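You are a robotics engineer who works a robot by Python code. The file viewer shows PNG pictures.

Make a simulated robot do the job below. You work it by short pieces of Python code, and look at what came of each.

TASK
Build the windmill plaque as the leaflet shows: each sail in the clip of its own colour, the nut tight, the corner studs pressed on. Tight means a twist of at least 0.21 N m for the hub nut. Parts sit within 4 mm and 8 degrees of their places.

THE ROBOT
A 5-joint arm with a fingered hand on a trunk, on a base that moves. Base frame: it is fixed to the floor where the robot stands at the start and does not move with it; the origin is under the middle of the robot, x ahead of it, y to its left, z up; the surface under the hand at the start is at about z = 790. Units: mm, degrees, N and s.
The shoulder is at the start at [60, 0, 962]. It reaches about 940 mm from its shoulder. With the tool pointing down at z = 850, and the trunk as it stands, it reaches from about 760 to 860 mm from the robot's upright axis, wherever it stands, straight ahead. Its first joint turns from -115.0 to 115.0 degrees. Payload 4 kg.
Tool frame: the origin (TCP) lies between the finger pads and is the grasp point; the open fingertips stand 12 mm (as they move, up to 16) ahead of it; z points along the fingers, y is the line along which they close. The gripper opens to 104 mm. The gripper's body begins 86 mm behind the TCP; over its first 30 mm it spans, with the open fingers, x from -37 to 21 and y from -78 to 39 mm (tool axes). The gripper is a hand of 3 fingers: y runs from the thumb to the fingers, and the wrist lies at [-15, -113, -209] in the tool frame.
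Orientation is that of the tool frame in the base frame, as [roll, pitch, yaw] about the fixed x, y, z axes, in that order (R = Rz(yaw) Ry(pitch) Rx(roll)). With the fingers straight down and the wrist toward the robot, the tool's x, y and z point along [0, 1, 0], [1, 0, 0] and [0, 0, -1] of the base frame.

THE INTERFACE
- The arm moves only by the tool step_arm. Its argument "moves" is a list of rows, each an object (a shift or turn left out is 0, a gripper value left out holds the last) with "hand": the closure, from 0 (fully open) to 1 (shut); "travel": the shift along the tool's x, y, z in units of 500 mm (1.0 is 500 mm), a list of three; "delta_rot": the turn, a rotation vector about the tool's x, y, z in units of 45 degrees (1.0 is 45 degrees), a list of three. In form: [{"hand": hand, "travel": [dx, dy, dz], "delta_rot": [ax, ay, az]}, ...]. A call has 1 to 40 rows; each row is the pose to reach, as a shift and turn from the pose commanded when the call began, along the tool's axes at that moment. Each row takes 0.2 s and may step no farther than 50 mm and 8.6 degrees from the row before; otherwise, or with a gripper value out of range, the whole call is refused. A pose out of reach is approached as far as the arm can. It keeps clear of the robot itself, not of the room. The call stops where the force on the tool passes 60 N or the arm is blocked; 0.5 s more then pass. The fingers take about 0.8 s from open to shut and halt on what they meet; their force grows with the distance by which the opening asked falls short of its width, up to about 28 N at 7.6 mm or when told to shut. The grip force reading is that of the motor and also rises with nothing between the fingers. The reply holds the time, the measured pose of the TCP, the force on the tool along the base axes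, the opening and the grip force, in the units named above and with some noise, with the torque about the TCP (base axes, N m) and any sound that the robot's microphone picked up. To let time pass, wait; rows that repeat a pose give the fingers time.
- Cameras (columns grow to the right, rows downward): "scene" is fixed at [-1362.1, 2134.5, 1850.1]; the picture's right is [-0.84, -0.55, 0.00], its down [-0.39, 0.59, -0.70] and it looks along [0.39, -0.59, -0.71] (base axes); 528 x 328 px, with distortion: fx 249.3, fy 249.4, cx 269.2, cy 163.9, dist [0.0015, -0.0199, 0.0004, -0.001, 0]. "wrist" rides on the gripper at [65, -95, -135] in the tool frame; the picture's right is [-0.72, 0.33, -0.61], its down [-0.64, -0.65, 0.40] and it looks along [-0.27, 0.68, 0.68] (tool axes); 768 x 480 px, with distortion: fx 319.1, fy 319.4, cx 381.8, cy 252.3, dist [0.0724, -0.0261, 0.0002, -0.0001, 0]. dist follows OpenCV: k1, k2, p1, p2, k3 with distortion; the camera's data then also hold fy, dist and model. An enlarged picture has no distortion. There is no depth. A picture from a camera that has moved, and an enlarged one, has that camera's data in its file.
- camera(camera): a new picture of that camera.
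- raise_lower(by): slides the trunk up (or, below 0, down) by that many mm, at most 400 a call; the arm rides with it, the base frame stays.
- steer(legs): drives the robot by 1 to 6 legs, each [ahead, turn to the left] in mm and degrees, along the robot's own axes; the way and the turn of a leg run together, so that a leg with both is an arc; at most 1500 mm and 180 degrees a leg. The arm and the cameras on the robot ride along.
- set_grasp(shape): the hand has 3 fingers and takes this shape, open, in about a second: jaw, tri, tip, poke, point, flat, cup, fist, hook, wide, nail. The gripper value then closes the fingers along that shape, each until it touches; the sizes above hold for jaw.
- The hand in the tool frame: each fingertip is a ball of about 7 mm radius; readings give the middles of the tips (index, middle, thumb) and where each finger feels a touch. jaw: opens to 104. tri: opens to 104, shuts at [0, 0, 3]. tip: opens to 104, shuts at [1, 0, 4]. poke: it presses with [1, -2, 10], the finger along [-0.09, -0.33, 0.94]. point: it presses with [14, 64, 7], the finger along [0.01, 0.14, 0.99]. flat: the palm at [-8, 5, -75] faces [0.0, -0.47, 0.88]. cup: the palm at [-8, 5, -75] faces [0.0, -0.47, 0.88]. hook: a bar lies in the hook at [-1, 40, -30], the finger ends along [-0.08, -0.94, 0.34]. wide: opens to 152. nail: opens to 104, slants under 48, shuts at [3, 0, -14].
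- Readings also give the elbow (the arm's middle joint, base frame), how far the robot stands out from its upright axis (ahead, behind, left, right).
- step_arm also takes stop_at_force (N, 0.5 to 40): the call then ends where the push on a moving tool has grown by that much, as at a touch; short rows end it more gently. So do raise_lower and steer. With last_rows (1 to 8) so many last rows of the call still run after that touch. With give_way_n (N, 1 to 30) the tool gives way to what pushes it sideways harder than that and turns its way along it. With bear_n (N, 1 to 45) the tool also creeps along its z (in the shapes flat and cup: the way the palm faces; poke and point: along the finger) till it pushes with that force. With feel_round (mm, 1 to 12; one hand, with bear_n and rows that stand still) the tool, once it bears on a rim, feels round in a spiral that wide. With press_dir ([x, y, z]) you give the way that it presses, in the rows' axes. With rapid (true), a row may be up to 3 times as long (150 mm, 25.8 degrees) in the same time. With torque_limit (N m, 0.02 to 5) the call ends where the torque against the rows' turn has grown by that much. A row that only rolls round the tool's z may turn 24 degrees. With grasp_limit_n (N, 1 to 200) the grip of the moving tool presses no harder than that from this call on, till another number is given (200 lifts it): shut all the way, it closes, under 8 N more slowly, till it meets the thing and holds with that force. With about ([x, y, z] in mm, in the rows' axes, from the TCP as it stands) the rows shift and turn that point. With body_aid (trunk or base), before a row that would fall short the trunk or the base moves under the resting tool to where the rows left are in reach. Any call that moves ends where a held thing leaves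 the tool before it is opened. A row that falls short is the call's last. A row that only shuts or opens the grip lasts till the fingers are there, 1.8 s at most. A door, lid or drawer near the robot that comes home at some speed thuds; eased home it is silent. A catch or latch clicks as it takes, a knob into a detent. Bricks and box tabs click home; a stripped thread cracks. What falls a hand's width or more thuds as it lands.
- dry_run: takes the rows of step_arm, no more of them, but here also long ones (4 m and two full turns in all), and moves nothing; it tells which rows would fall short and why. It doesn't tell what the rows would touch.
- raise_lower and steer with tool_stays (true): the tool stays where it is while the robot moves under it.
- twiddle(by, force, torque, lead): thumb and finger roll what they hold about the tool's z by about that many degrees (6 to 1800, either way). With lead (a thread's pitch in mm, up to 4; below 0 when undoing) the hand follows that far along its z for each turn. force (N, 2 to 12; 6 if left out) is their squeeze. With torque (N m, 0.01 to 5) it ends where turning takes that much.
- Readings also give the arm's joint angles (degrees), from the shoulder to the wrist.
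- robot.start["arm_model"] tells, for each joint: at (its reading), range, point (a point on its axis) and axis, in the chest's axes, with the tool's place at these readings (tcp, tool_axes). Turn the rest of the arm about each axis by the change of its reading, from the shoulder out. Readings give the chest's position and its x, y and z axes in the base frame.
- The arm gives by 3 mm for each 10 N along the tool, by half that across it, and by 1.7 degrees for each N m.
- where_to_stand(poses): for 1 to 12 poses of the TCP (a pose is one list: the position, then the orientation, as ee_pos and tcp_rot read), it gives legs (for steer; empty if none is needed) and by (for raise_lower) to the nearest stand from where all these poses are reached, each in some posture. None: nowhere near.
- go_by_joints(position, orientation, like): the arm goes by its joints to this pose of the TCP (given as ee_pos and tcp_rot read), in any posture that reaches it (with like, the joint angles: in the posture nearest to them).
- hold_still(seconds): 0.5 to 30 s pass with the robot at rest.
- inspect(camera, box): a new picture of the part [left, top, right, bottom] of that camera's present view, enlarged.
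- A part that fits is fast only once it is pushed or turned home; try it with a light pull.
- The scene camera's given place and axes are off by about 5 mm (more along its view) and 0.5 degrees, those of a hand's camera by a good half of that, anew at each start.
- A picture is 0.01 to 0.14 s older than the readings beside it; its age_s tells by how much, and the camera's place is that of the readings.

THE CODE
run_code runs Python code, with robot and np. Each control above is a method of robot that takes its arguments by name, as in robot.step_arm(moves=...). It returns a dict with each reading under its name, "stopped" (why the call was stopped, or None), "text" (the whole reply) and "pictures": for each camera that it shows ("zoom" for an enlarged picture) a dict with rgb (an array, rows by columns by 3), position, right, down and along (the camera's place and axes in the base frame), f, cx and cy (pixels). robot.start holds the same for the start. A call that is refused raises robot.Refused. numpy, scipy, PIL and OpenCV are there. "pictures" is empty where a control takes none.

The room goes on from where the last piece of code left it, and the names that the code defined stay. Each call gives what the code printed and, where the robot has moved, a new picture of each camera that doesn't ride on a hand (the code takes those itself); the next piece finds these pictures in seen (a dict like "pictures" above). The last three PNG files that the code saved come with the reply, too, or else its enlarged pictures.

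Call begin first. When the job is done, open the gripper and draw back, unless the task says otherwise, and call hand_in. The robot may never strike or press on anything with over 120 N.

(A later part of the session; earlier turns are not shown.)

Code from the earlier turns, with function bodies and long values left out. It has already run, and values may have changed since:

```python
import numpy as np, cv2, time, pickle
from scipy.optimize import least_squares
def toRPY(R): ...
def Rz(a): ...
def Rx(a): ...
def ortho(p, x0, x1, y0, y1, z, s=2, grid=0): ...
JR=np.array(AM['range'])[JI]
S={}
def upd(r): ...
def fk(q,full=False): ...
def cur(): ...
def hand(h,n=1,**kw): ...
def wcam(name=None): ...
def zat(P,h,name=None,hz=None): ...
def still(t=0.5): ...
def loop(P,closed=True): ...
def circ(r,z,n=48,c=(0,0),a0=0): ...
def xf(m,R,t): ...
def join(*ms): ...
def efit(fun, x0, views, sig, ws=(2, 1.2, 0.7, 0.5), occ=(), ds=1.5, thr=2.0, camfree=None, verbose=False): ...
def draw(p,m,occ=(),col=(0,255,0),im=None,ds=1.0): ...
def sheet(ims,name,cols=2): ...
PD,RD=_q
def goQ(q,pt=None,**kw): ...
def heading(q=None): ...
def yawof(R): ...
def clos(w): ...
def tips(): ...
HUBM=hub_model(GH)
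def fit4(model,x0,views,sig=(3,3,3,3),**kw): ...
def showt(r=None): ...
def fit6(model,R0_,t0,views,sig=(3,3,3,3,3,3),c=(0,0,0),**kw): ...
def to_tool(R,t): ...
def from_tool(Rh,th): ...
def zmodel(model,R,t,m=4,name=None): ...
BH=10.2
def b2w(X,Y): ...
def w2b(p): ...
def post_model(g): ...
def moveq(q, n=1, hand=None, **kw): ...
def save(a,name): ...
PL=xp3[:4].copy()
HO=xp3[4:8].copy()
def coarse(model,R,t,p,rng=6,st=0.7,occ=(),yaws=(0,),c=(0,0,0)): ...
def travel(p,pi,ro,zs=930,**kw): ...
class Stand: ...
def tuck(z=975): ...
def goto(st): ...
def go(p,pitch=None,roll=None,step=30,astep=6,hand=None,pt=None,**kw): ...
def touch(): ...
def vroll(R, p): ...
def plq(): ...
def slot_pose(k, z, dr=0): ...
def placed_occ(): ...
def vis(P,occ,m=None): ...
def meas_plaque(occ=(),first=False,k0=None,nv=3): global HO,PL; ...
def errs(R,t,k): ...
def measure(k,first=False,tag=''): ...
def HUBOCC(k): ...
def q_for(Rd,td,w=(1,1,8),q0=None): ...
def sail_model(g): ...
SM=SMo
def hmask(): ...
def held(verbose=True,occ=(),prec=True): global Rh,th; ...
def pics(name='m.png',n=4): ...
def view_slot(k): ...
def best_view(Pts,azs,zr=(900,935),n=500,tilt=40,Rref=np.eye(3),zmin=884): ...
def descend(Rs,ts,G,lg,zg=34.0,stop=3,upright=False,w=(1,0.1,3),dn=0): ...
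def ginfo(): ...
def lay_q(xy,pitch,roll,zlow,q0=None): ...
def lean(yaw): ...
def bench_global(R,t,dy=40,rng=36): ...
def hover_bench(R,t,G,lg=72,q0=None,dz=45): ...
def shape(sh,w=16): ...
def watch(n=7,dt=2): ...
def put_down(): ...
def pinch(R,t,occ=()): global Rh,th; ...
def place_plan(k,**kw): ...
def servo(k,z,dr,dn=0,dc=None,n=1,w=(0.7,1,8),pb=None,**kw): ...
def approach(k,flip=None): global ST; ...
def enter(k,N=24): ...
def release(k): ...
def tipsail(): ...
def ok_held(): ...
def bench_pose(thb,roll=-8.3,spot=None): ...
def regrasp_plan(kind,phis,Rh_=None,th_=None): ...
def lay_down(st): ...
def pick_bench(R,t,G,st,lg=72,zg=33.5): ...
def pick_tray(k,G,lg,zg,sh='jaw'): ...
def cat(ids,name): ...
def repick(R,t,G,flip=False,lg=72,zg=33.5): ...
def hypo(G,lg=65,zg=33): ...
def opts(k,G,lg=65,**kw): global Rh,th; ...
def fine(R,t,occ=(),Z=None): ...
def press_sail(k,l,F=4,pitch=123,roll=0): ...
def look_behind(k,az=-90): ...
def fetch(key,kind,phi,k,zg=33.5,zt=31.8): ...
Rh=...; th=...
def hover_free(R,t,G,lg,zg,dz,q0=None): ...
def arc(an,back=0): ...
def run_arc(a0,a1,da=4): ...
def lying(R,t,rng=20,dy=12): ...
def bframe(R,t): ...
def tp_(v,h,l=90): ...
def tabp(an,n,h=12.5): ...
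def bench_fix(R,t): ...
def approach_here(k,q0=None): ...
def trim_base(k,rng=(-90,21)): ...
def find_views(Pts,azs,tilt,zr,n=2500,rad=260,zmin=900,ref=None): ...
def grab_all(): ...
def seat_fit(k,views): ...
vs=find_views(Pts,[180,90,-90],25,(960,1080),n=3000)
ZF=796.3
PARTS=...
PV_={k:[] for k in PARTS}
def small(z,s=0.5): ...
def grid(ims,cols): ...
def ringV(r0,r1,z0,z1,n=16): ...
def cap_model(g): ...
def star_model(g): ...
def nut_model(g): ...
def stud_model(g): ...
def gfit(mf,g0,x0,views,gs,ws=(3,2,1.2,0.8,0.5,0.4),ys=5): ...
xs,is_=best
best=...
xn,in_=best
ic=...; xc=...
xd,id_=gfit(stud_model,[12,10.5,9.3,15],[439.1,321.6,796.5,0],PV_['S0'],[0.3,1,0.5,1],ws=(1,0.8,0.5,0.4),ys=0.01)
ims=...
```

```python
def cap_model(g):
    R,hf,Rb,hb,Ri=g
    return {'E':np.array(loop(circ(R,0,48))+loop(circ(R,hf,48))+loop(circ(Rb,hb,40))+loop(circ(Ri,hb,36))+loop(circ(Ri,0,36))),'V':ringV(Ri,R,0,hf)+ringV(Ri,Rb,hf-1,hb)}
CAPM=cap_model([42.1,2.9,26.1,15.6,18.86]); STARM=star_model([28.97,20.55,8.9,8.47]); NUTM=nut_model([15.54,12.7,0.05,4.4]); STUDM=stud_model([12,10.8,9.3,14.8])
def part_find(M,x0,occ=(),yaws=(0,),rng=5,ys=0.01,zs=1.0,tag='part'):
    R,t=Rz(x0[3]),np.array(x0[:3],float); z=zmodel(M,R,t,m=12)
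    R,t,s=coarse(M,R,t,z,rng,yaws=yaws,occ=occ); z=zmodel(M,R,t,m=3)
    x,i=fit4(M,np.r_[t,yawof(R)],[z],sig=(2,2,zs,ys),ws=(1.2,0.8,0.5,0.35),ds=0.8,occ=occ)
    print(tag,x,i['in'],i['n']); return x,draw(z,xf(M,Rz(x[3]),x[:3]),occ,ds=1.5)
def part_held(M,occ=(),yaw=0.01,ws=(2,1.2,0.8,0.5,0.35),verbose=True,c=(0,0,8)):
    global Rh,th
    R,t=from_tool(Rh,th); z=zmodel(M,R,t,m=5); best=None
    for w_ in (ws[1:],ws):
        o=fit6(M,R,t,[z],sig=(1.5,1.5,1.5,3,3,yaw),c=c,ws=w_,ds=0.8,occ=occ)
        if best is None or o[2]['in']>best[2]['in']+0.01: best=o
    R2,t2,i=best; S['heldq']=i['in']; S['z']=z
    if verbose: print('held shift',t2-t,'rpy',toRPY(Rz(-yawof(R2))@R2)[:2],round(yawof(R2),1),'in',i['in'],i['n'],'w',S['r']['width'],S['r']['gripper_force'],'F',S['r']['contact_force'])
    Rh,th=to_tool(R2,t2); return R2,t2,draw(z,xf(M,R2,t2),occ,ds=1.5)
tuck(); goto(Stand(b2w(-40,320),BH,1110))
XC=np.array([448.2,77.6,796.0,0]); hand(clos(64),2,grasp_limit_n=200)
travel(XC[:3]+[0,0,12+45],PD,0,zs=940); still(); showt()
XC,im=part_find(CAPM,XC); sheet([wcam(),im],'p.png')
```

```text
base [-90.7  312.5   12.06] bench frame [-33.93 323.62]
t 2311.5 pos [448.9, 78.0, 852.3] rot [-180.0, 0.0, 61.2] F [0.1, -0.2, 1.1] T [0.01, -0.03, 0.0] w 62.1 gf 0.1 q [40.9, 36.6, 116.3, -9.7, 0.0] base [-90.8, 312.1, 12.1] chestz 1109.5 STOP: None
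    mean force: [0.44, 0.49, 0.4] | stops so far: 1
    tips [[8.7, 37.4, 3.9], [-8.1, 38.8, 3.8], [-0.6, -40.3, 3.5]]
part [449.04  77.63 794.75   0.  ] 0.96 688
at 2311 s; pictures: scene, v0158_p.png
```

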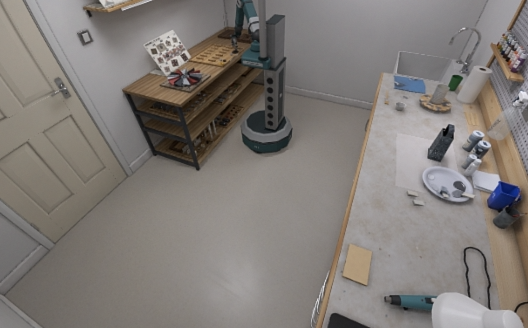

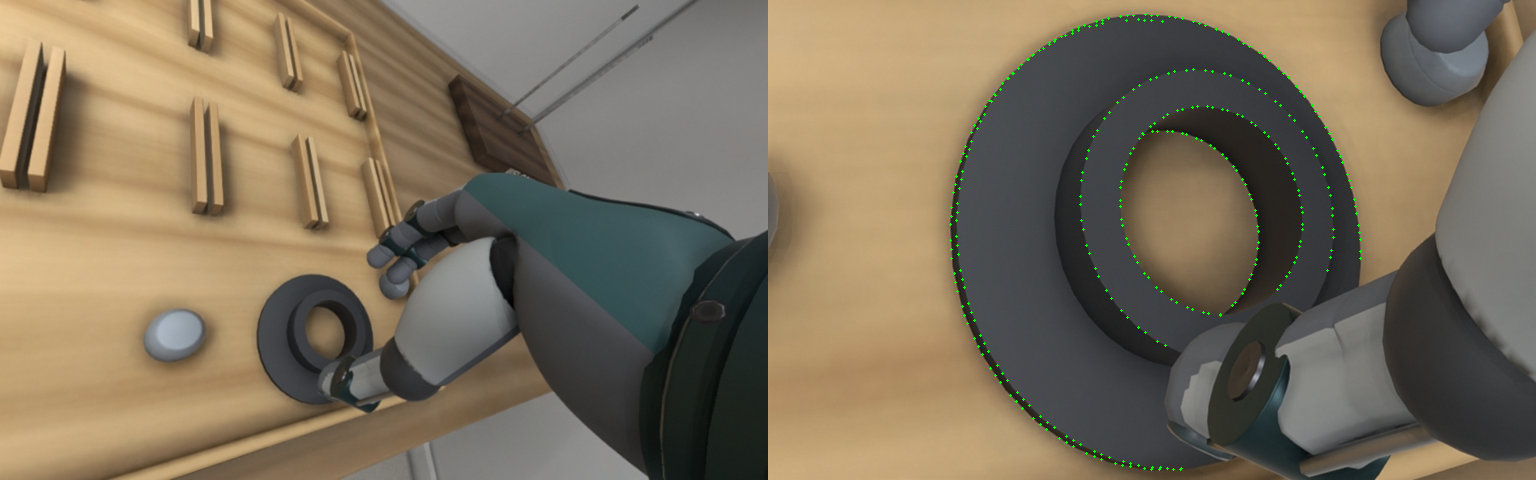

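```python
GP=np.array([0,-0.6,3.6])
go(XC[:3]+[0,0,30],PD,0,pt=GP); r=go(XC[:3]+[0,0,12.8],PD,0,pt=GP,step=3,stop_at_force=2); print(r['stopped'],touch()); still()
XC,im=part_find(CAPM,XC,rng=2); print((tips()-XC[:3])@Rz(heading()))
hand(clos(56),2); hand(1,2,grasp_limit_n=6); hand(1,2,grasp_limit_n=14); showt()
Rh,th=to_tool(np.eye(3),XC[:3]); R,t,im=part_held(CAPM)
go(cur()[0]+[0,0,7],step=4); R,t,im=part_held(CAPM)
for n in range(3): still(1.5); R,t,im2=part_held(CAPM)
print((tips()-t)@Rz(heading())); sheet([wcam(),im2],'p.png')
```

```text
None []
part [450.12  77.01 796.15   0.  ] 0.95 470
[[ 36.62   7.83  12.94]
 [ 38.04  -8.97  13.05]
 [-41.07  -1.58  13.35]]
t 2317.2 pos [448.8, 77.9, 812.1] rot [-180.0, 0.1, 61.2] F [0.3, 0.6, -0.1] T [0.02, -0.01, 0.03] w 43.8 gf 14.0 q [41.0, 42.4, 114.9, -14.3, -0.1] base [-90.8, 312.1, 12.1] chestz 1109.5 STOP: None
    mean force: [0.25, -0.12, 0.04] | touch: [[8.1, 25.5, 4.2], [-5.9, 23.7, 4.6], [0.1, -26.0, 3.2]] | joints allow a turn about the tool's z of: [0.0, 0.0] | stops so far: 1
    tips [[9.4, 29.3, 3.8], [-8.8, 27.6, 3.8], [0.4, -30.3, 2.8]]
held shift [-0.82  0.56  0.18] rpy [-0.19  0.01] -0.0 in 0.93 478 w 43.8 14.0 F [0.3, 0.6, -0.1]
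held shift [-0.08 -0.01 -0.02] rpy [-0.42  0.25] -0.0 in 0.9 462 w 43.2 14.5 F [0.3, -0.1, 0.0]
held shift [ 0. -0. -0.] rpy [-0.42  0.25] -0.0 in 0.9 462 w 43.2 13.9 F [-0.1, 0.1, 0.7]
held shift [-0.  0.  0.] rpy [-0.42  0.25] -0.0 in 0.9 464 w 43.2 14.1 F [0.6, 0.1, -0.5]
held shift [ 0.   -0.   -0.01] rpy [-0.41  0.25] -0.0 in 0.9 464 w 43.2 13.7 F [0.3, -0.7, 0.2]
[[ 29.57   8.47  12.88]
 [ 27.9   -9.74  12.9 ]
 [-30.02  -0.62  13.9 ]]
at 2323 s; pictures: scene, v0159_p.png
```

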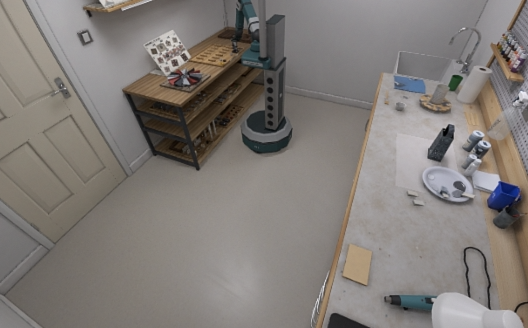

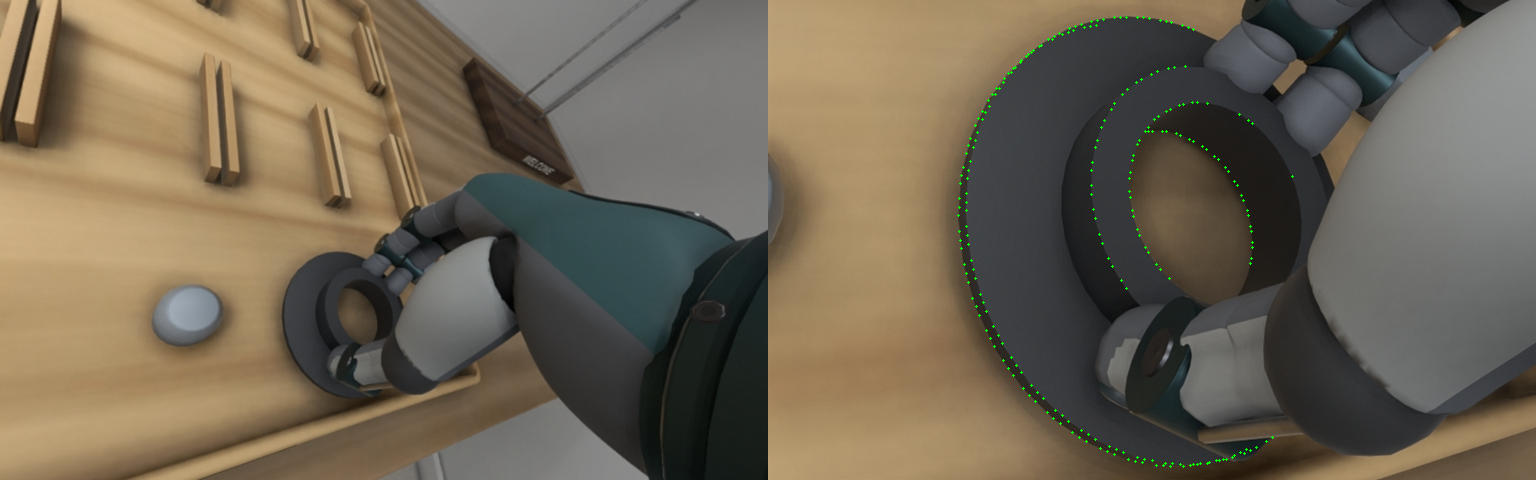

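```python
def q_level(p,c=(0,0,0),q0=None):
    # joints that put the held part's point c at p with its axis upright
    c=np.array(c,float)
    def f(q):
        P,R=fk(q); a=(R@Rh)[:,2]; return np.r_[P+R@(Rh@c+th)-p,a[:2]*100]
    s=least_squares(f,S['q'] if q0 is None else q0); q=s.x
    assert np.linalg.norm(s.fun)<0.05 and np.all(q>JR[:,0]) and np.all(q<JR[:,1]),(q,s.fun)
    return q
def hubc(z=0):
    Rp,tp=plq(); return Rp@[HO[0],HO[1],z]+tp
c=cur()[0]; go([c[0],c[1],940]); q=q_level(hubc(112),q0=[-38,50,85,8,0]); print(q); goQ(q,step=45); still()
R,t,im=part_held(CAPM); i=meas_plaque(xf(CAPM,R,t)['V'],first=True,nv=4); print(PL,HO,i['in'],i['ks'],t-hubc())
sheet([wcam(),im]+i['f']()[:2],'p.png')
```

```text
[-33.84  41.3   86.85  14.84   0.68]
held shift [0.1  0.28 0.03] rpy [-0.42  0.06] 74.1 in 0.93 478 w 43.2 14.4 F [-0.4, 0.3, -0.3]
[419.1  814.93 810.91  10.57] [ 0.27  0.77 -0.46  0.14] 0.87 [10, 6, 5] [  4.    -2.02 110.59]
at 2328 s; pictures: scene, v0160_p.png
```

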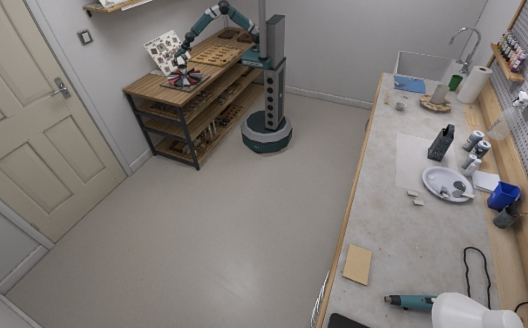

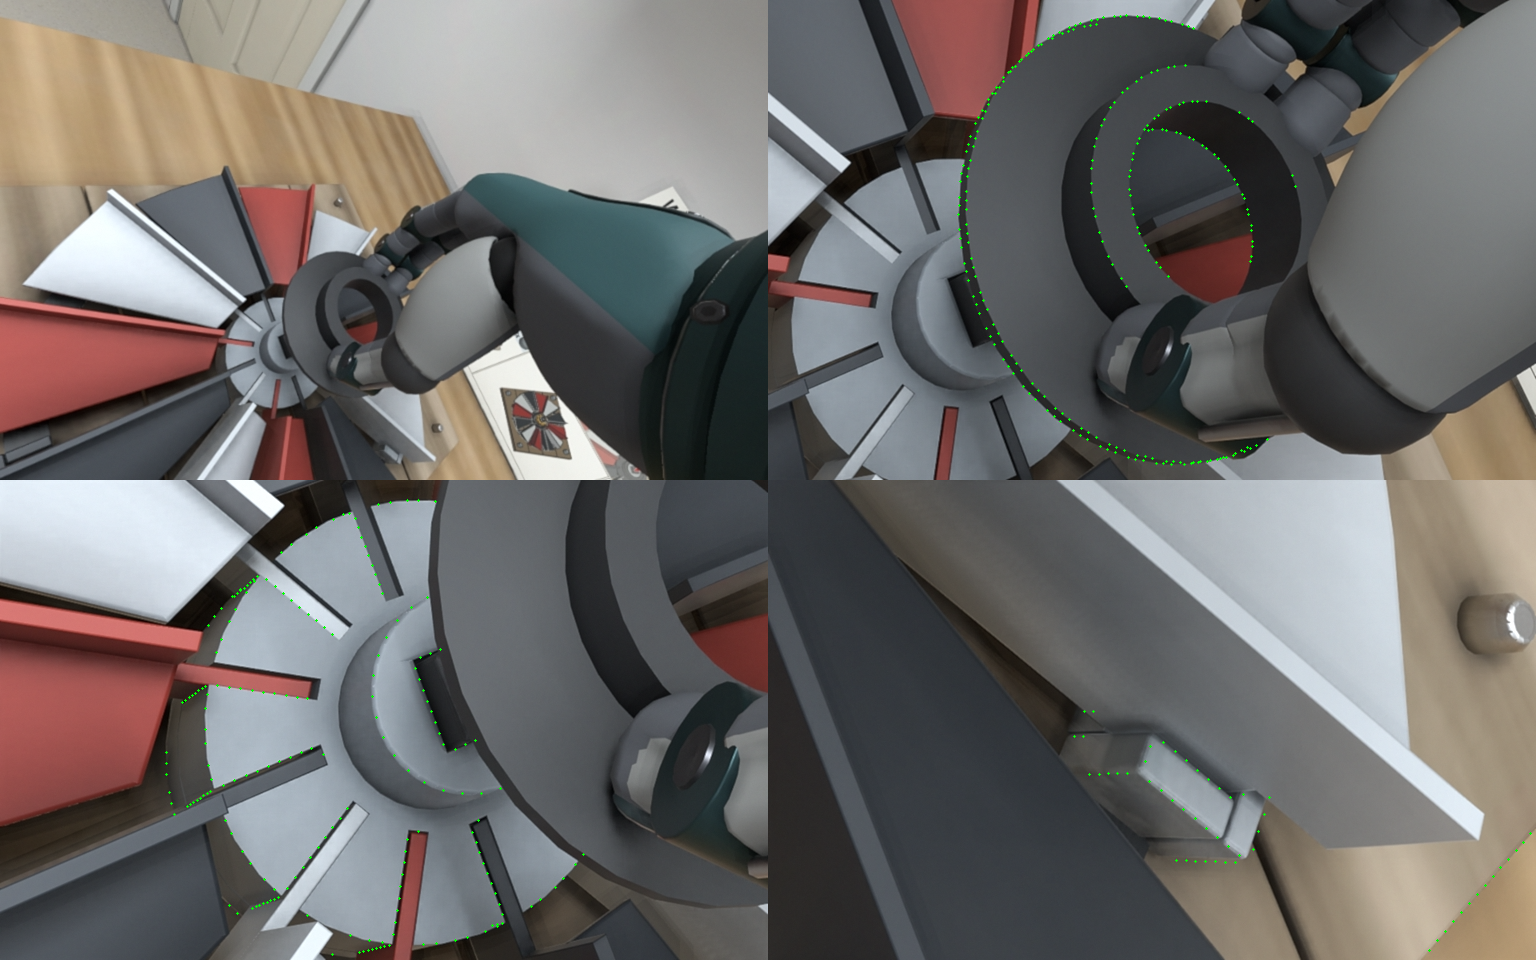

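```python
def wheel_model():
    return join(*[xf(SM,Rz(30*k)@Rx(-3.4),Rz(30*k)@[21.8,0,7.4]) for k in range(12)])
WHEEL=wheel_model(); POSTM=post_model([8,48,3.2,63.5])
def meas_wheel(occ=(),extra=None):
    global PL
    Rp,tp=plq(); m=hmask(); V=[]
    for c in [(0,0),(70,0),(-70,0),(0,70),(0,-70)]:
        P=Rp@[c[0],c[1],40]+tp; Pk=np.array([P+[a,b,0] for a in (-25,0,25) for b in (-25,0,25)])+[0,0,8]
        if vis(Pk,list(occ),m).sum()>=(3 if c!=(0,0) else 0):
            z=zat(P,48,hz=15)
            if z is not None: z['mask']=m; V.append(z)
    M=join(WHEEL,xf(HUBM,np.eye(3),[0,0,-0.46]),POSTM,*([extra] if extra else []))
    x0=np.r_[hubc()[:2],PL[2],PL[3]]
    x,i=fit4(M,x0,V,sig=(2,2,2,0.3),occ=list(occ),ws=(2,1.2,0.7,0.5),ds=2)
    i['f']=lambda: [draw(v,xf(M,Rz(x[3]),x[:3]),list(occ),ds=2) for v in V]
    return x,i
R,t=from_tool(Rh,th); x,i=meas_wheel(xf(CAPM,R,t)['V']); print('wheel - hub',x[:3]-hubc(),i['in'],i['n'])
WO=x[:3]-hubc(); HC=x[:3]-WO
for zz in (72,52,44):
    goQ(q_level(HC+[0,0,zz]),step=8,stop_at_force=3); R,t,im=part_held(CAPM,verbose=False); x,i=meas_wheel(xf(CAPM,R,t)['V']); HC=x[:3]-WO
    print(zz,'cap - hub',t-HC,'tilt',(R[:2,2]*57.3),i['in'],i['n'],S['heldq'],S['r']['contact_force'])
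sheet([im]+i['f']()[:3],'p.png')
```

```text
wheel - hub [-0.17 -0.03  0.45] 0.69 2846
72 cap - hub [ 0.02  1.66 73.8 ] tilt [0.2  0.13] 0.66 2434 0.92 [0.3, -0.1, 0.7]
52 cap - hub [-0.72  0.26 52.16] tilt [0.24 0.18] 0.65 2278 0.91 [0.2, 0.1, -0.8]
44 cap - hub [ 1.02 -0.48 43.09] tilt [-0.29 -0.18] 0.68 2230 0.89 [0.1, -0.2, -0.3]
at 2333 s; pictures: scene, v0161_p.png
```

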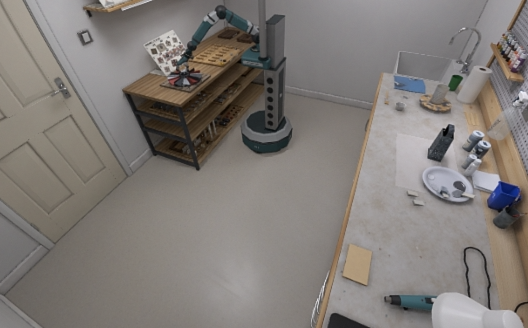

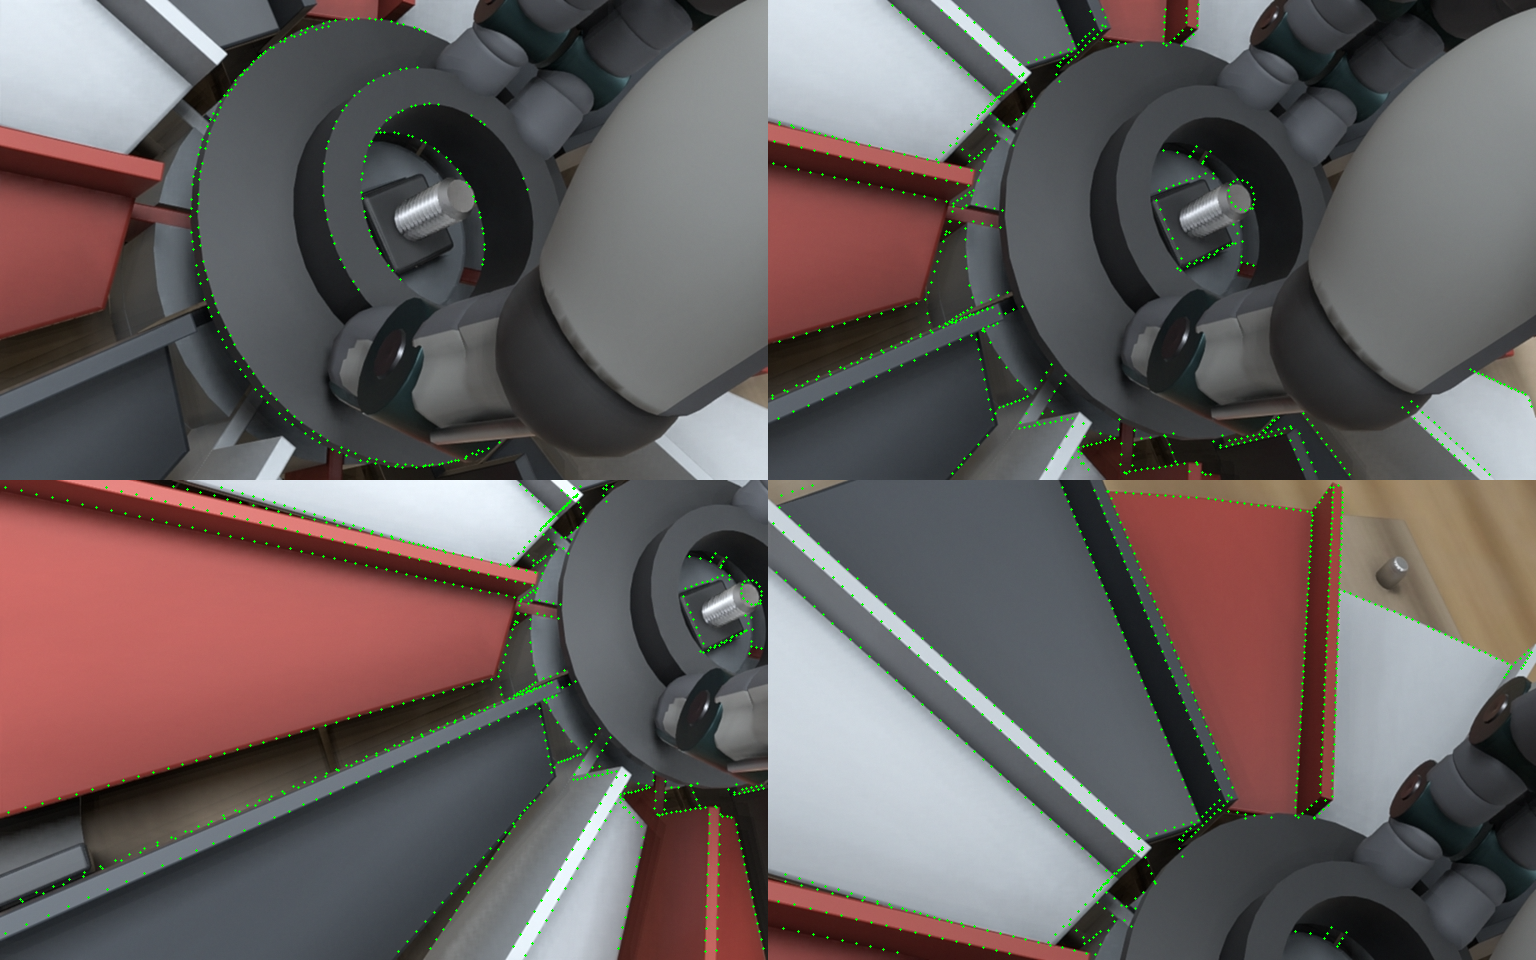

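```python
def cap_state(tag=''):
    global HC
    R,t,im=part_held(CAPM,verbose=False); x,i=meas_wheel(xf(CAPM,R,t)['V']); HC=x[:3]-WO; S['im']=im
    print(tag,'cap - hub',t-HC,'tilt',(R[:2,2]*57.3),i['in'],S['heldq'],S['r']['contact_force'],touch()); return t-HC
e=np.array([1,0,43.1])
for it in range(10):
    if np.hypot(e[0],e[1])<0.55:
        moveq(q_level(HC+[0.3*e[0],0.3*e[1],35]),5,stop_at_force=2); e=cap_state('try')
        if e[2]<38.3: break
        moveq(q_level(HC+[0,0,43]),1); e=cap_state('up')
    else:
        moveq(q_level(HC+[0,0,42.5 if e[2]>43.5 else 44.5]),1); e=cap_state('air')
if e[2]<38.3:
    r=moveq(q_level(HC+[0.5*e[0],0.5*e[1],23]),7,stop_at_force=3); print(r['stopped']); e=cap_state('seat')
sheet([wcam(),S['im']],'p.png')
```

```text
air cap - hub [-0.53  0.09 45.26] tilt [-0.27 -0.23] 0.68 0.9 [0.7, 0.5, -0.5] ['touch: [[8.5, 25.3, 4.2], [-6.0, 24.0, 3.9], [0.8, -24.1, 2.8]]']
try cap - hub [ 0.28  0.25 34.32] tilt [ 0.2  -0.06] 0.68 0.82 [-0.1, -0.5, -0.2] ['touch: [[8.9, 25.3, 4.1], [-6.1, 23.9, 3.8], [-0.1, -25.1, 2.7]]']
None
seat cap - hub [ 0.03  0.71 22.68] tilt [ 0.2 -0. ] 0.71 0.76 [0.0, 0.5, -0.9] ['touch: [[8.4, 25.7, 4.3], [-6.6, 23.9, 4.0], [0.1, -24.7, 2.8]]']
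at 2336 s; pictures: scene, v0162_p.png
```

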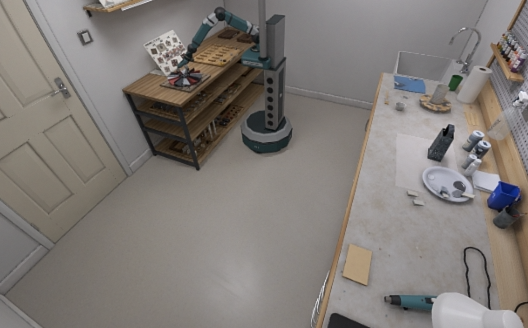

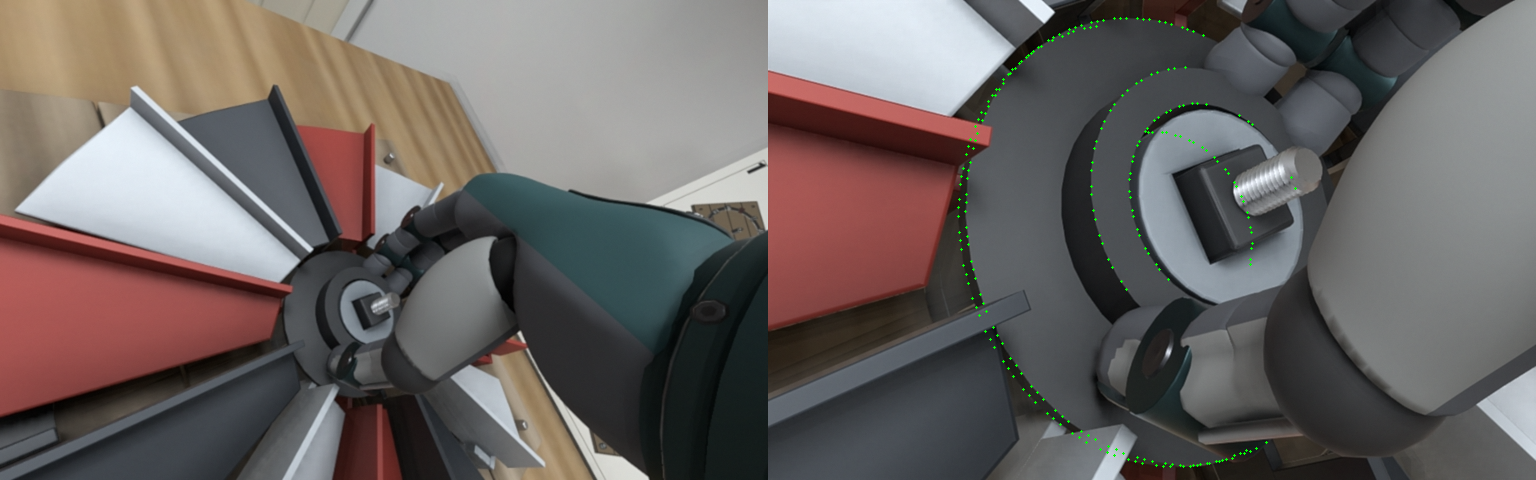

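```python
r=go(cur()[0]-[0,0,2.5],step=1.3,stop_at_force=2.5); print(r['stopped'],r['contact_force']); e=cap_state('seat')
hand(clos(55),3,grasp_limit_n=200); showt()
r=go(cur()[0]+[0,0,20],step=5,stop_at_force=3); print(r['stopped']); go(cur()[0]+[0,0,50]); still()
xcap,im=part_find(CAPM,np.r_[HC[:2],HC[2]+23.5,0],occ=xf(join(WHEEL,HUBM,POSTM),Rz(PL[3]),HC)['V'],rng=2)
x,i=meas_wheel(xf(CAPM,np.eye(3),xcap[:3])['V']); print('cap-hub',xcap[:3]-(x[:3]-WO))
sheet([wcam(),im],'p.png')
```

```text
stopped in row 3: the force on the tool changed by as much as was asked; the commanded pose now lies on the row's line, as far along as the tool got [0.0, -0.7, 0.2]
seat cap - hub [ 0.02  0.89 22.67] tilt [ 0.03 -0.09] 0.71 0.79 [0.0, -0.7, 0.2] ['touch: [[8.4, 25.4, 4.8], [-7.7, 23.7, 4.0], [1.0, -24.9, 3.4]]']
t 2339.0 pos [419.6, 815.1, 851.0] rot [-179.8, -0.6, 135.1] F [0.0, -1.2, -0.3] T [0.04, -0.01, -0.09] w 55.8 gf 0.1 q [-33.8, 50.7, 86.8, 5.7, 1.0] base [-90.8, 312.1, 12.1] chestz 1109.5 STOP: None
    mean force: [0.46, -0.55, 0.29] | touch: [-, [-1.7, 49.1, -6.4], -] | joints allow a turn about the tool's z of: [0.0, 0.0] | stops so far: 1
    tips [[8.2, 34.7, 4.0], [-8.5, 34.6, 2.8], [0.2, -36.3, 3.1]]
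None
part [418.34 816.19 833.44   0.  ] 0.89 627
cap-hub [-0.22  0.81 22.18]
at 2342 s; pictures: scene, v0163_p.png
```

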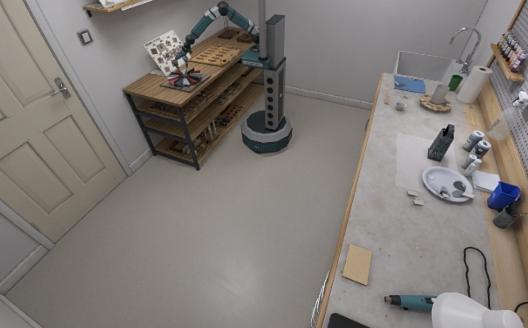

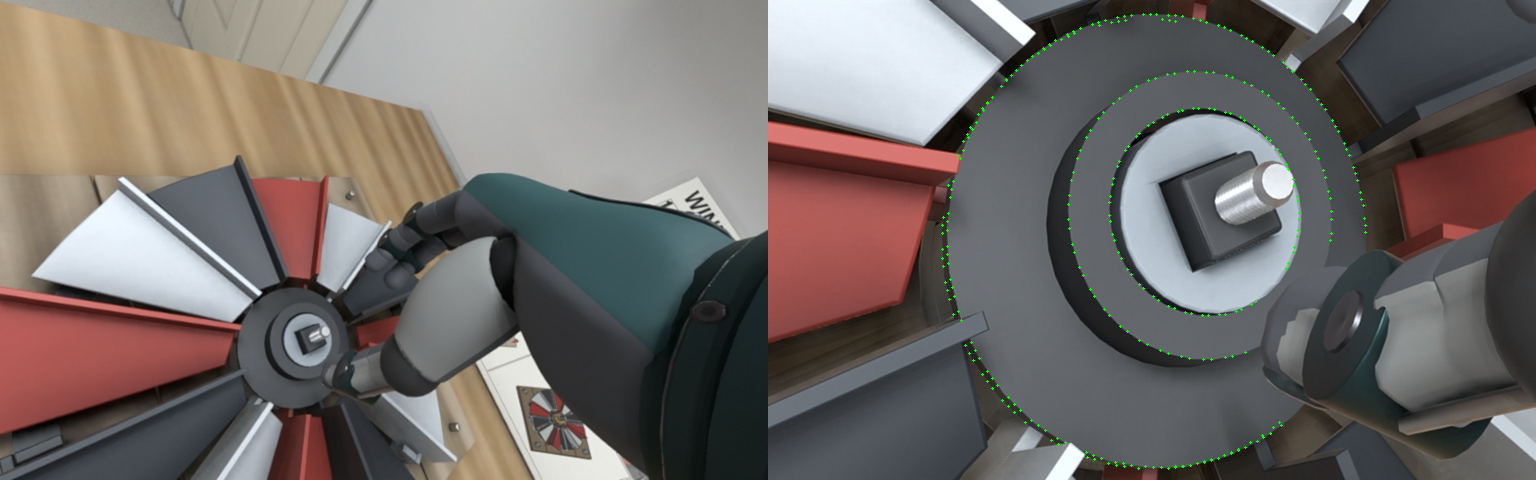

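```python
def stand_for(pw,psi,d=520):
    X,Y=w2b(pw); return Stand(b2w(X-d*np.cos(np.radians(psi))-60,Y-d*np.sin(np.radians(psi))),BH,1110)
XS=np.array([378.8,386.0,796.5,22.36]); tuck()
upd(robot.set_grasp(shape='tip')); print(S['r']['fingertips']); hand(clos(52),2,grasp_limit_n=200); showt()
st=stand_for(XS[:2],XS[3]+22.5-BH,530); print(st); goto(st)
travel(XS[:3]+[0,0,55],PD,0,zs=940); still(); print('heading',heading(),yawof(cur()[1]))
XS,im=part_find(STARM,XS,ys=3,yaws=(-3,0,3)); z=zat(XS[:3]+[0,0,8],70,hz=10)
sheet([wcam(),im],'p.png'); save(ortho(z,310,450,310,460,ZF,s=5,grid=10),'o.png')
```

```text
[[0.1, 56.9, 1.8], [-9.5, -4.4, -44.7], [-0.1, -59.4, 1.2]]
t 2346.4 pos [264.8, 654.9, 973.7] rot [-179.9, -0.5, 135.1] F [-0.6, -0.4, 0.5] T [0.01, 0.0, -0.04] w 50.9 gf 0.0 q [-33.8, 8.0, 134.3, 0.9, 0.9] base [-90.8, 312.1, 12.1] chestz 1109.5 STOP: None
    mean force: [-0.16, -0.03, 0.05] | joints allow a turn about the tool's z of: [0.0, 0.0] | stops so far: 1
    tips [[0.5, 31.4, 4.3], [-8.9, -4.3, -47.2], [-0.3, -32.9, 2.5]]
Stand(b=[-55.  11.] h=0.0 z=1110)
base [-56.4   -0.6   12.32] bench frame [-55.61   9.4 ]
heading 43.29208596062054 133.29252848857436
part [379.55 385.6  796.52  22.5 ] 0.97 487
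at 2360 s; pictures: scene, v0164_p.png, v0165_o.png
```

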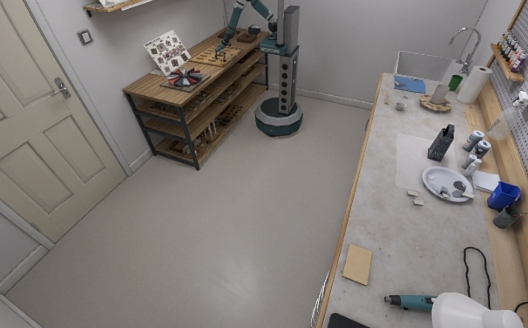

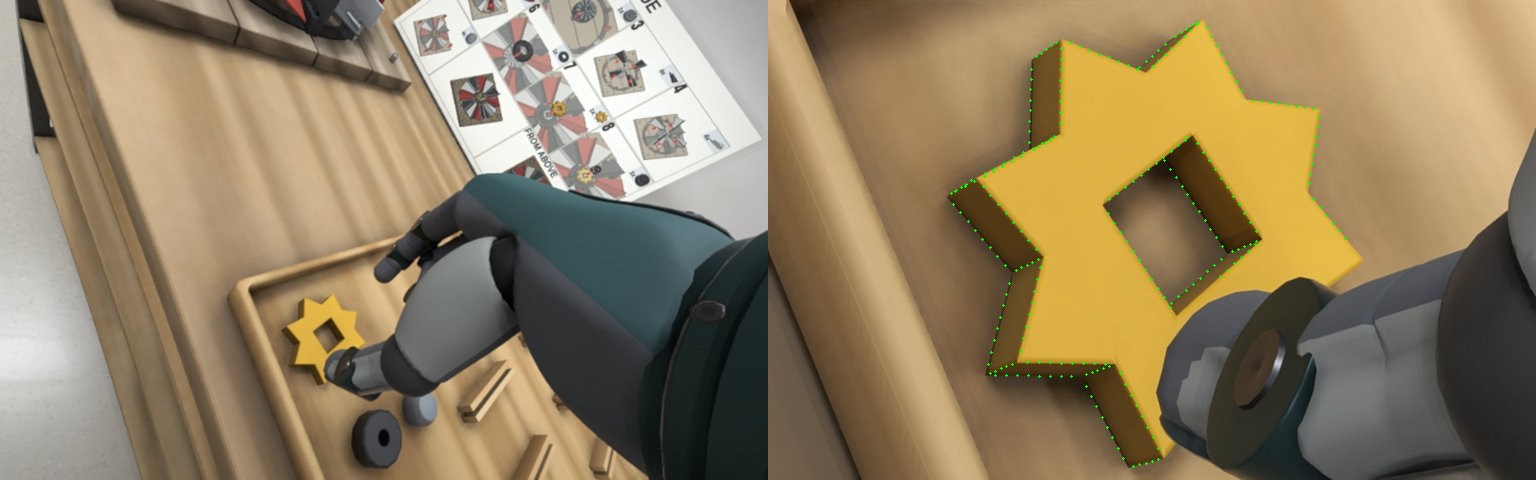

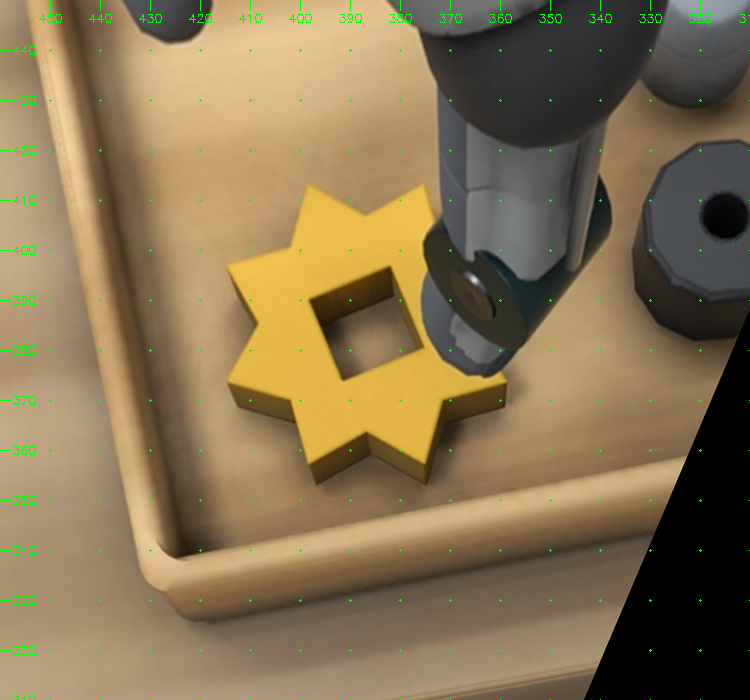

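```python
import inspect
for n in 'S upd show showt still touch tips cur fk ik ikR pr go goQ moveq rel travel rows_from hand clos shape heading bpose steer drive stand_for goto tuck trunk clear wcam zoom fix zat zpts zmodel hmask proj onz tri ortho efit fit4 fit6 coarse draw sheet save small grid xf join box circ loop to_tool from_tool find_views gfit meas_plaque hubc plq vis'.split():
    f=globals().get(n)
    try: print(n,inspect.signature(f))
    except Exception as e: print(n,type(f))
showt()
print(S['r'].keys())
c=wcam(); print(type(c), c.keys() if hasattr(c,'keys') else '')
save(c['rgb'],'a.png') if False else None
```

```text
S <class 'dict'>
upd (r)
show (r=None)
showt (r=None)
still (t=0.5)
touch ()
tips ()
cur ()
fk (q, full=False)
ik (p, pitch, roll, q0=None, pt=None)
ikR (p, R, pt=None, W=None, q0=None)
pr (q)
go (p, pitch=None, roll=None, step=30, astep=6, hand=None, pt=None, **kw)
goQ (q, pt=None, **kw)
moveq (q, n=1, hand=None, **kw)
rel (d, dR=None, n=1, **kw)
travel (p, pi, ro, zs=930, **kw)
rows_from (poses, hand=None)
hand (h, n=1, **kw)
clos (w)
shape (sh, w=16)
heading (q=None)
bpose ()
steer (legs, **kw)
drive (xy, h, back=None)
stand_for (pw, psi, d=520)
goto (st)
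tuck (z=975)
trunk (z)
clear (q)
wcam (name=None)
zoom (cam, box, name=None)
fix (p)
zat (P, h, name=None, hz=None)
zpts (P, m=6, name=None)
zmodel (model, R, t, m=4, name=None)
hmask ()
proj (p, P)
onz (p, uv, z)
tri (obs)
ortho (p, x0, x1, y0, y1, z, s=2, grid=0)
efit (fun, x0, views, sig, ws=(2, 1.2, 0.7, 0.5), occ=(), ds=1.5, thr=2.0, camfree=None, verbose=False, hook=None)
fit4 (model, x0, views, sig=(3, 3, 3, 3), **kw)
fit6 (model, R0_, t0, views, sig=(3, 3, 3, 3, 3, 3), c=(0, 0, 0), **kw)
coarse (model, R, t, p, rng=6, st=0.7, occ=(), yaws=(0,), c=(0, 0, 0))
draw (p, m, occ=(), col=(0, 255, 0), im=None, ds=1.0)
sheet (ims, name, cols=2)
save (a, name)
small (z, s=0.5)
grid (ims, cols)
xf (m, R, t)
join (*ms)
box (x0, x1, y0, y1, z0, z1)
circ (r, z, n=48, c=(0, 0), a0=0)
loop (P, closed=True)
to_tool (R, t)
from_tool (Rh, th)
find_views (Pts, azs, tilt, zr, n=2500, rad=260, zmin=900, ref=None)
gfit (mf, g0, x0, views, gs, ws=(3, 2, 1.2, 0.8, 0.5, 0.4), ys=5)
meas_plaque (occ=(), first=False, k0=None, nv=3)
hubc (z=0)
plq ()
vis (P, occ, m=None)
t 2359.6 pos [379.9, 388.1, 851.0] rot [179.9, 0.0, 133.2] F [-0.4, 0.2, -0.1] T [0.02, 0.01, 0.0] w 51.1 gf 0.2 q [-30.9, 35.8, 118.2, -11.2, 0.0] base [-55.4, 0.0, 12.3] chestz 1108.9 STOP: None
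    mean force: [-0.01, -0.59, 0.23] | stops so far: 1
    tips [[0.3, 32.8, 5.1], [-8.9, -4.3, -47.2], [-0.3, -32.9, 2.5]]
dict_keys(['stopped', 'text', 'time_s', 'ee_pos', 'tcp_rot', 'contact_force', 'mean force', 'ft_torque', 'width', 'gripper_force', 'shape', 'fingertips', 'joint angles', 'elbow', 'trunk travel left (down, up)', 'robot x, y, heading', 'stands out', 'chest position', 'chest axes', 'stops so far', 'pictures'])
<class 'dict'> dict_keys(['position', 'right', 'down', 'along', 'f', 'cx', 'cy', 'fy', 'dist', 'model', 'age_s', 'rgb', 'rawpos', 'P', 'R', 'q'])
at 2360 s; pictures: none, as the robot has not moved
```

```python
c=wcam('a.png')
o=ortho(c,330,440,330,450,ZF+9,s=6,grid=10)
save(o,'b.png')
x,im=part_find(STARM,XS,rng=2,ys=1.0)
save(im,'c.png')
print(XS)
```

```text
part [379.55 385.6  796.52  22.5 ] 0.97 486
[379.55 385.6  796.52  22.5 ]
at 2360 s; pictures: v0166_a.png, v0167_b.png, v0168_c.png
```

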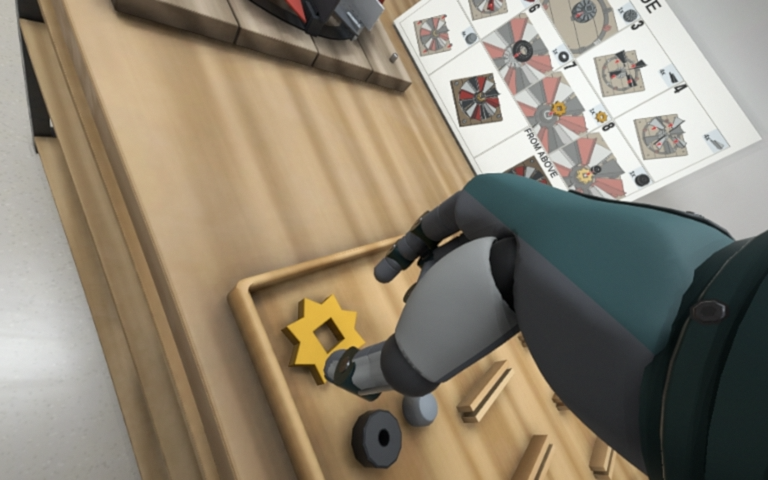

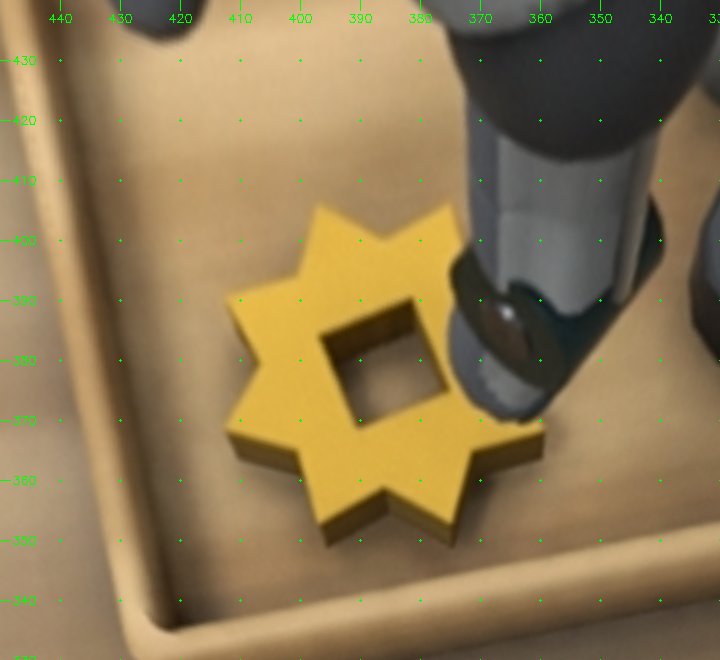

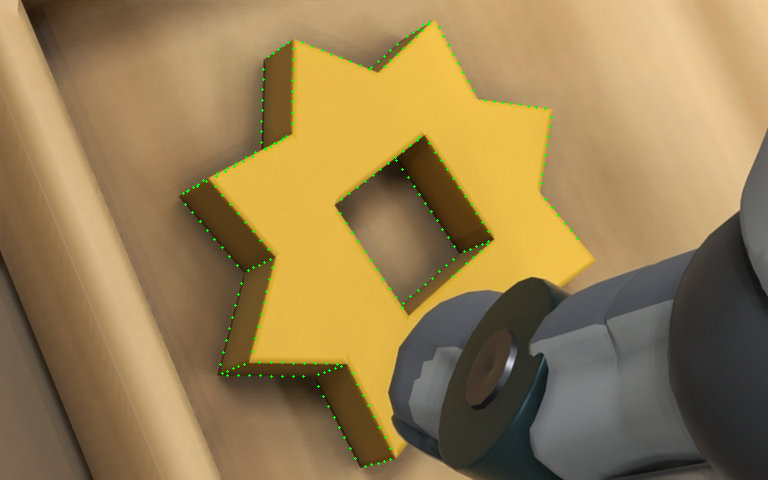

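```python
h=np.radians(heading()) ; print(heading())
P,R=cur(); u=R[:,1].copy(); u[2]=0; u/=np.linalg.norm(u); print(u)
C=np.array(XS[:3]); 
tgt=C+u*1.2; tgt[2]=ZF+11+16
for i in range(2):
    r=go(tgt,141,0,step=15,stop_at_force=3); showt()
print(tips())
c=wcam('a.png'); z=zat(C+[0,0,9]-u*20,35,'b.png')
```

```text
43.29208596062054
[0.73 0.69 0.  ]
t 2361.2 pos [380.5, 384.0, 824.4] rot [178.3, 0.0, 132.9] F [0.1, 0.4, 0.7] T [0.01, 0.04, 0.02] w 51.1 gf 0.1 q [-30.5, 39.9, 118.7, -17.3, 0.0] base [-55.4, 0.0, 12.3] chestz 1108.9 STOP: None
    joints allow a turn about the tool's z of: [0.0, 0.0] | stops so far: 1
    tips [[0.3, 32.8, 5.1], [-8.9, -4.3, -47.2], [-0.3, -32.9, 2.5]]
t 2361.9 pos [380.9, 388.3, 823.7] rot [177.8, 0.1, 132.9] F [0.4, -0.9, 0.1] T [0.01, -0.02, 0.04] w 51.1 gf 0.2 q [-30.7, 40.1, 118.5, -17.8, 0.1] base [-55.4, 0.0, 12.3] chestz 1108.9 STOP: None
    joints allow a turn about the tool's z of: [0.0, 0.0] | stops so far: 1
    tips [[0.3, 32.8, 5.1], [-8.9, -4.3, -47.2], [-0.3, -32.9, 2.5]]
[[404.82 409.91 819.5 ]
 [382.56 376.47 870.32]
 [357.15 364.61 819.57]]
at 2362 s; pictures: scene, v0169_a.png, v0170_b.png
```

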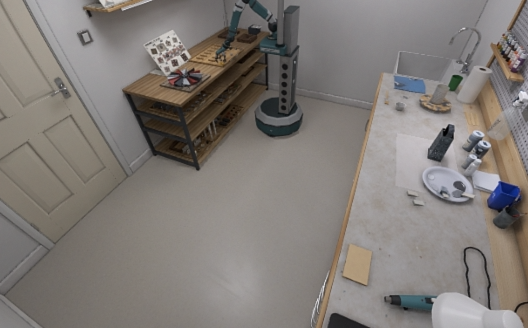

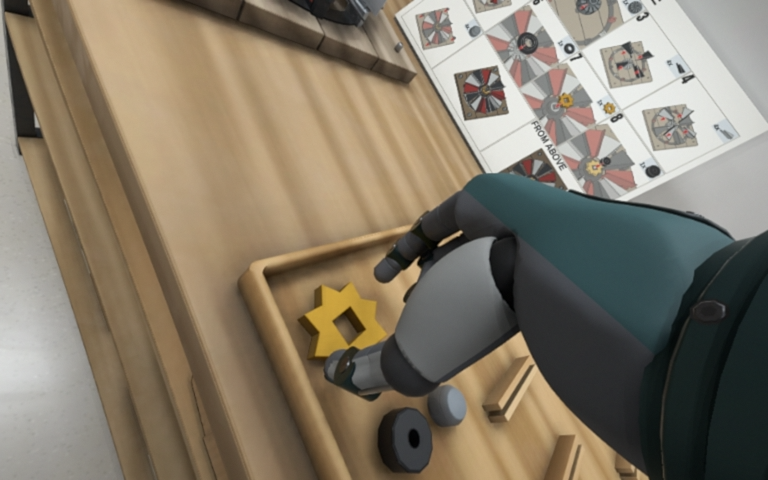

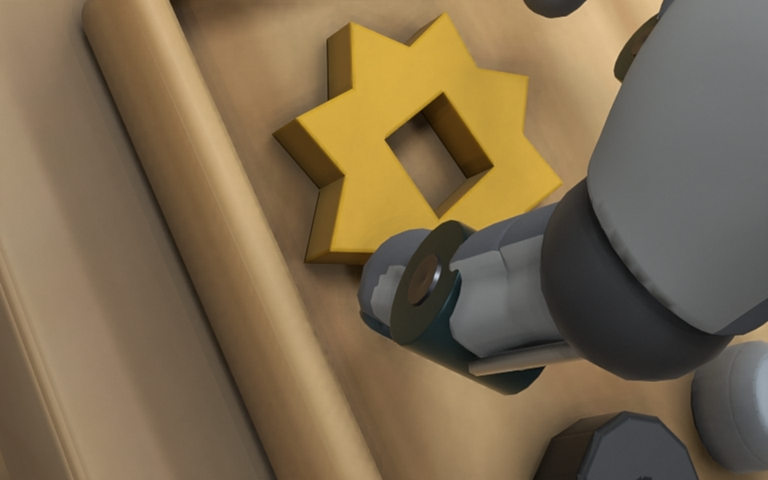

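```python
tg=tgt.copy(); tg[2]=ZF+11.3
for dz in (8,3,0):
    r=go(tg+[0,0,dz],141,0,step=4,stop_at_force=2); showt(); print(tips()[[0,2]].ravel(),touch())
    if r['stopped']: break
c=wcam('a.png'); z=zat(C+[0,0,9],45,'b.png')
```

```text
t 2362.8 pos [379.5, 385.8, 817.3] rot [177.7, -0.1, 133.1] F [-0.1, 0.3, -0.9] T [0.0, 0.03, -0.01] w 51.1 gf 0.1 q [-30.8, 41.1, 118.7, -18.9, 0.1] base [-55.4, 0.0, 12.3] chestz 1108.9 STOP: None
    joints allow a turn about the tool's z of: [0.0, 0.0] | stops so far: 1
    tips [[0.3, 32.8, 5.1], [-8.9, -4.3, -47.2], [-0.3, -32.9, 2.5]]
[402.04 408.65 811.43 354.46 363.28 811.62] []
t 2363.6 pos [381.6, 386.0, 812.7] rot [178.3, 0.0, 132.9] F [-0.7, -1.1, 0.1] T [-0.02, -0.02, -0.02] w 51.1 gf 0.0 q [-30.6, 41.8, 117.8, -18.3, 0.1] base [-55.4, 0.0, 12.3] chestz 1108.9 STOP: None
    joints allow a turn about the tool's z of: [0.0, 0.0] | stops so far: 1
    tips [[0.3, 32.8, 5.1], [-8.9, -4.3, -47.2], [-0.3, -32.9, 2.5]]
[405.22 408.85 807.84 357.48 363.64 808.49] []
t 2364.8 pos [381.2, 387.6, 809.9] rot [178.0, 0.0, 132.9] F [0.4, 1.0, 0.8] T [-0.04, 0.07, -0.04] w 51.6 gf 0.1 q [-30.7, 42.4, 117.8, -19.4, 0.0] base [-55.4, 0.0, 12.3] chestz 1108.9 STOP: stopped in row 2: the force on the tool changed by as much as was asked; the commanded pose now lies on the row's line, as far along as the tool got
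    touch: [-, -, [3.6, -38.2, 11.6]] | joints allow a turn about the tool's z of: [0.0, 0.0] | stops so far: 1 | stopped in row 2: the force on the tool changed by as much as was asked; the commanded pose now lies on the row's line, as far along as the tool got
    tips [[0.3, 32.8, 5.1], [-8.9, -4.3, -47.2], [0.3, -34.4, 3.4]]
[405.08 410.09 804.88 355.99 364.17 803.99] ['touch: [-, -, [3.6, -38.2, 11.6]]']
at 2365 s; pictures: scene, v0171_a.png, v0172_b.png
```

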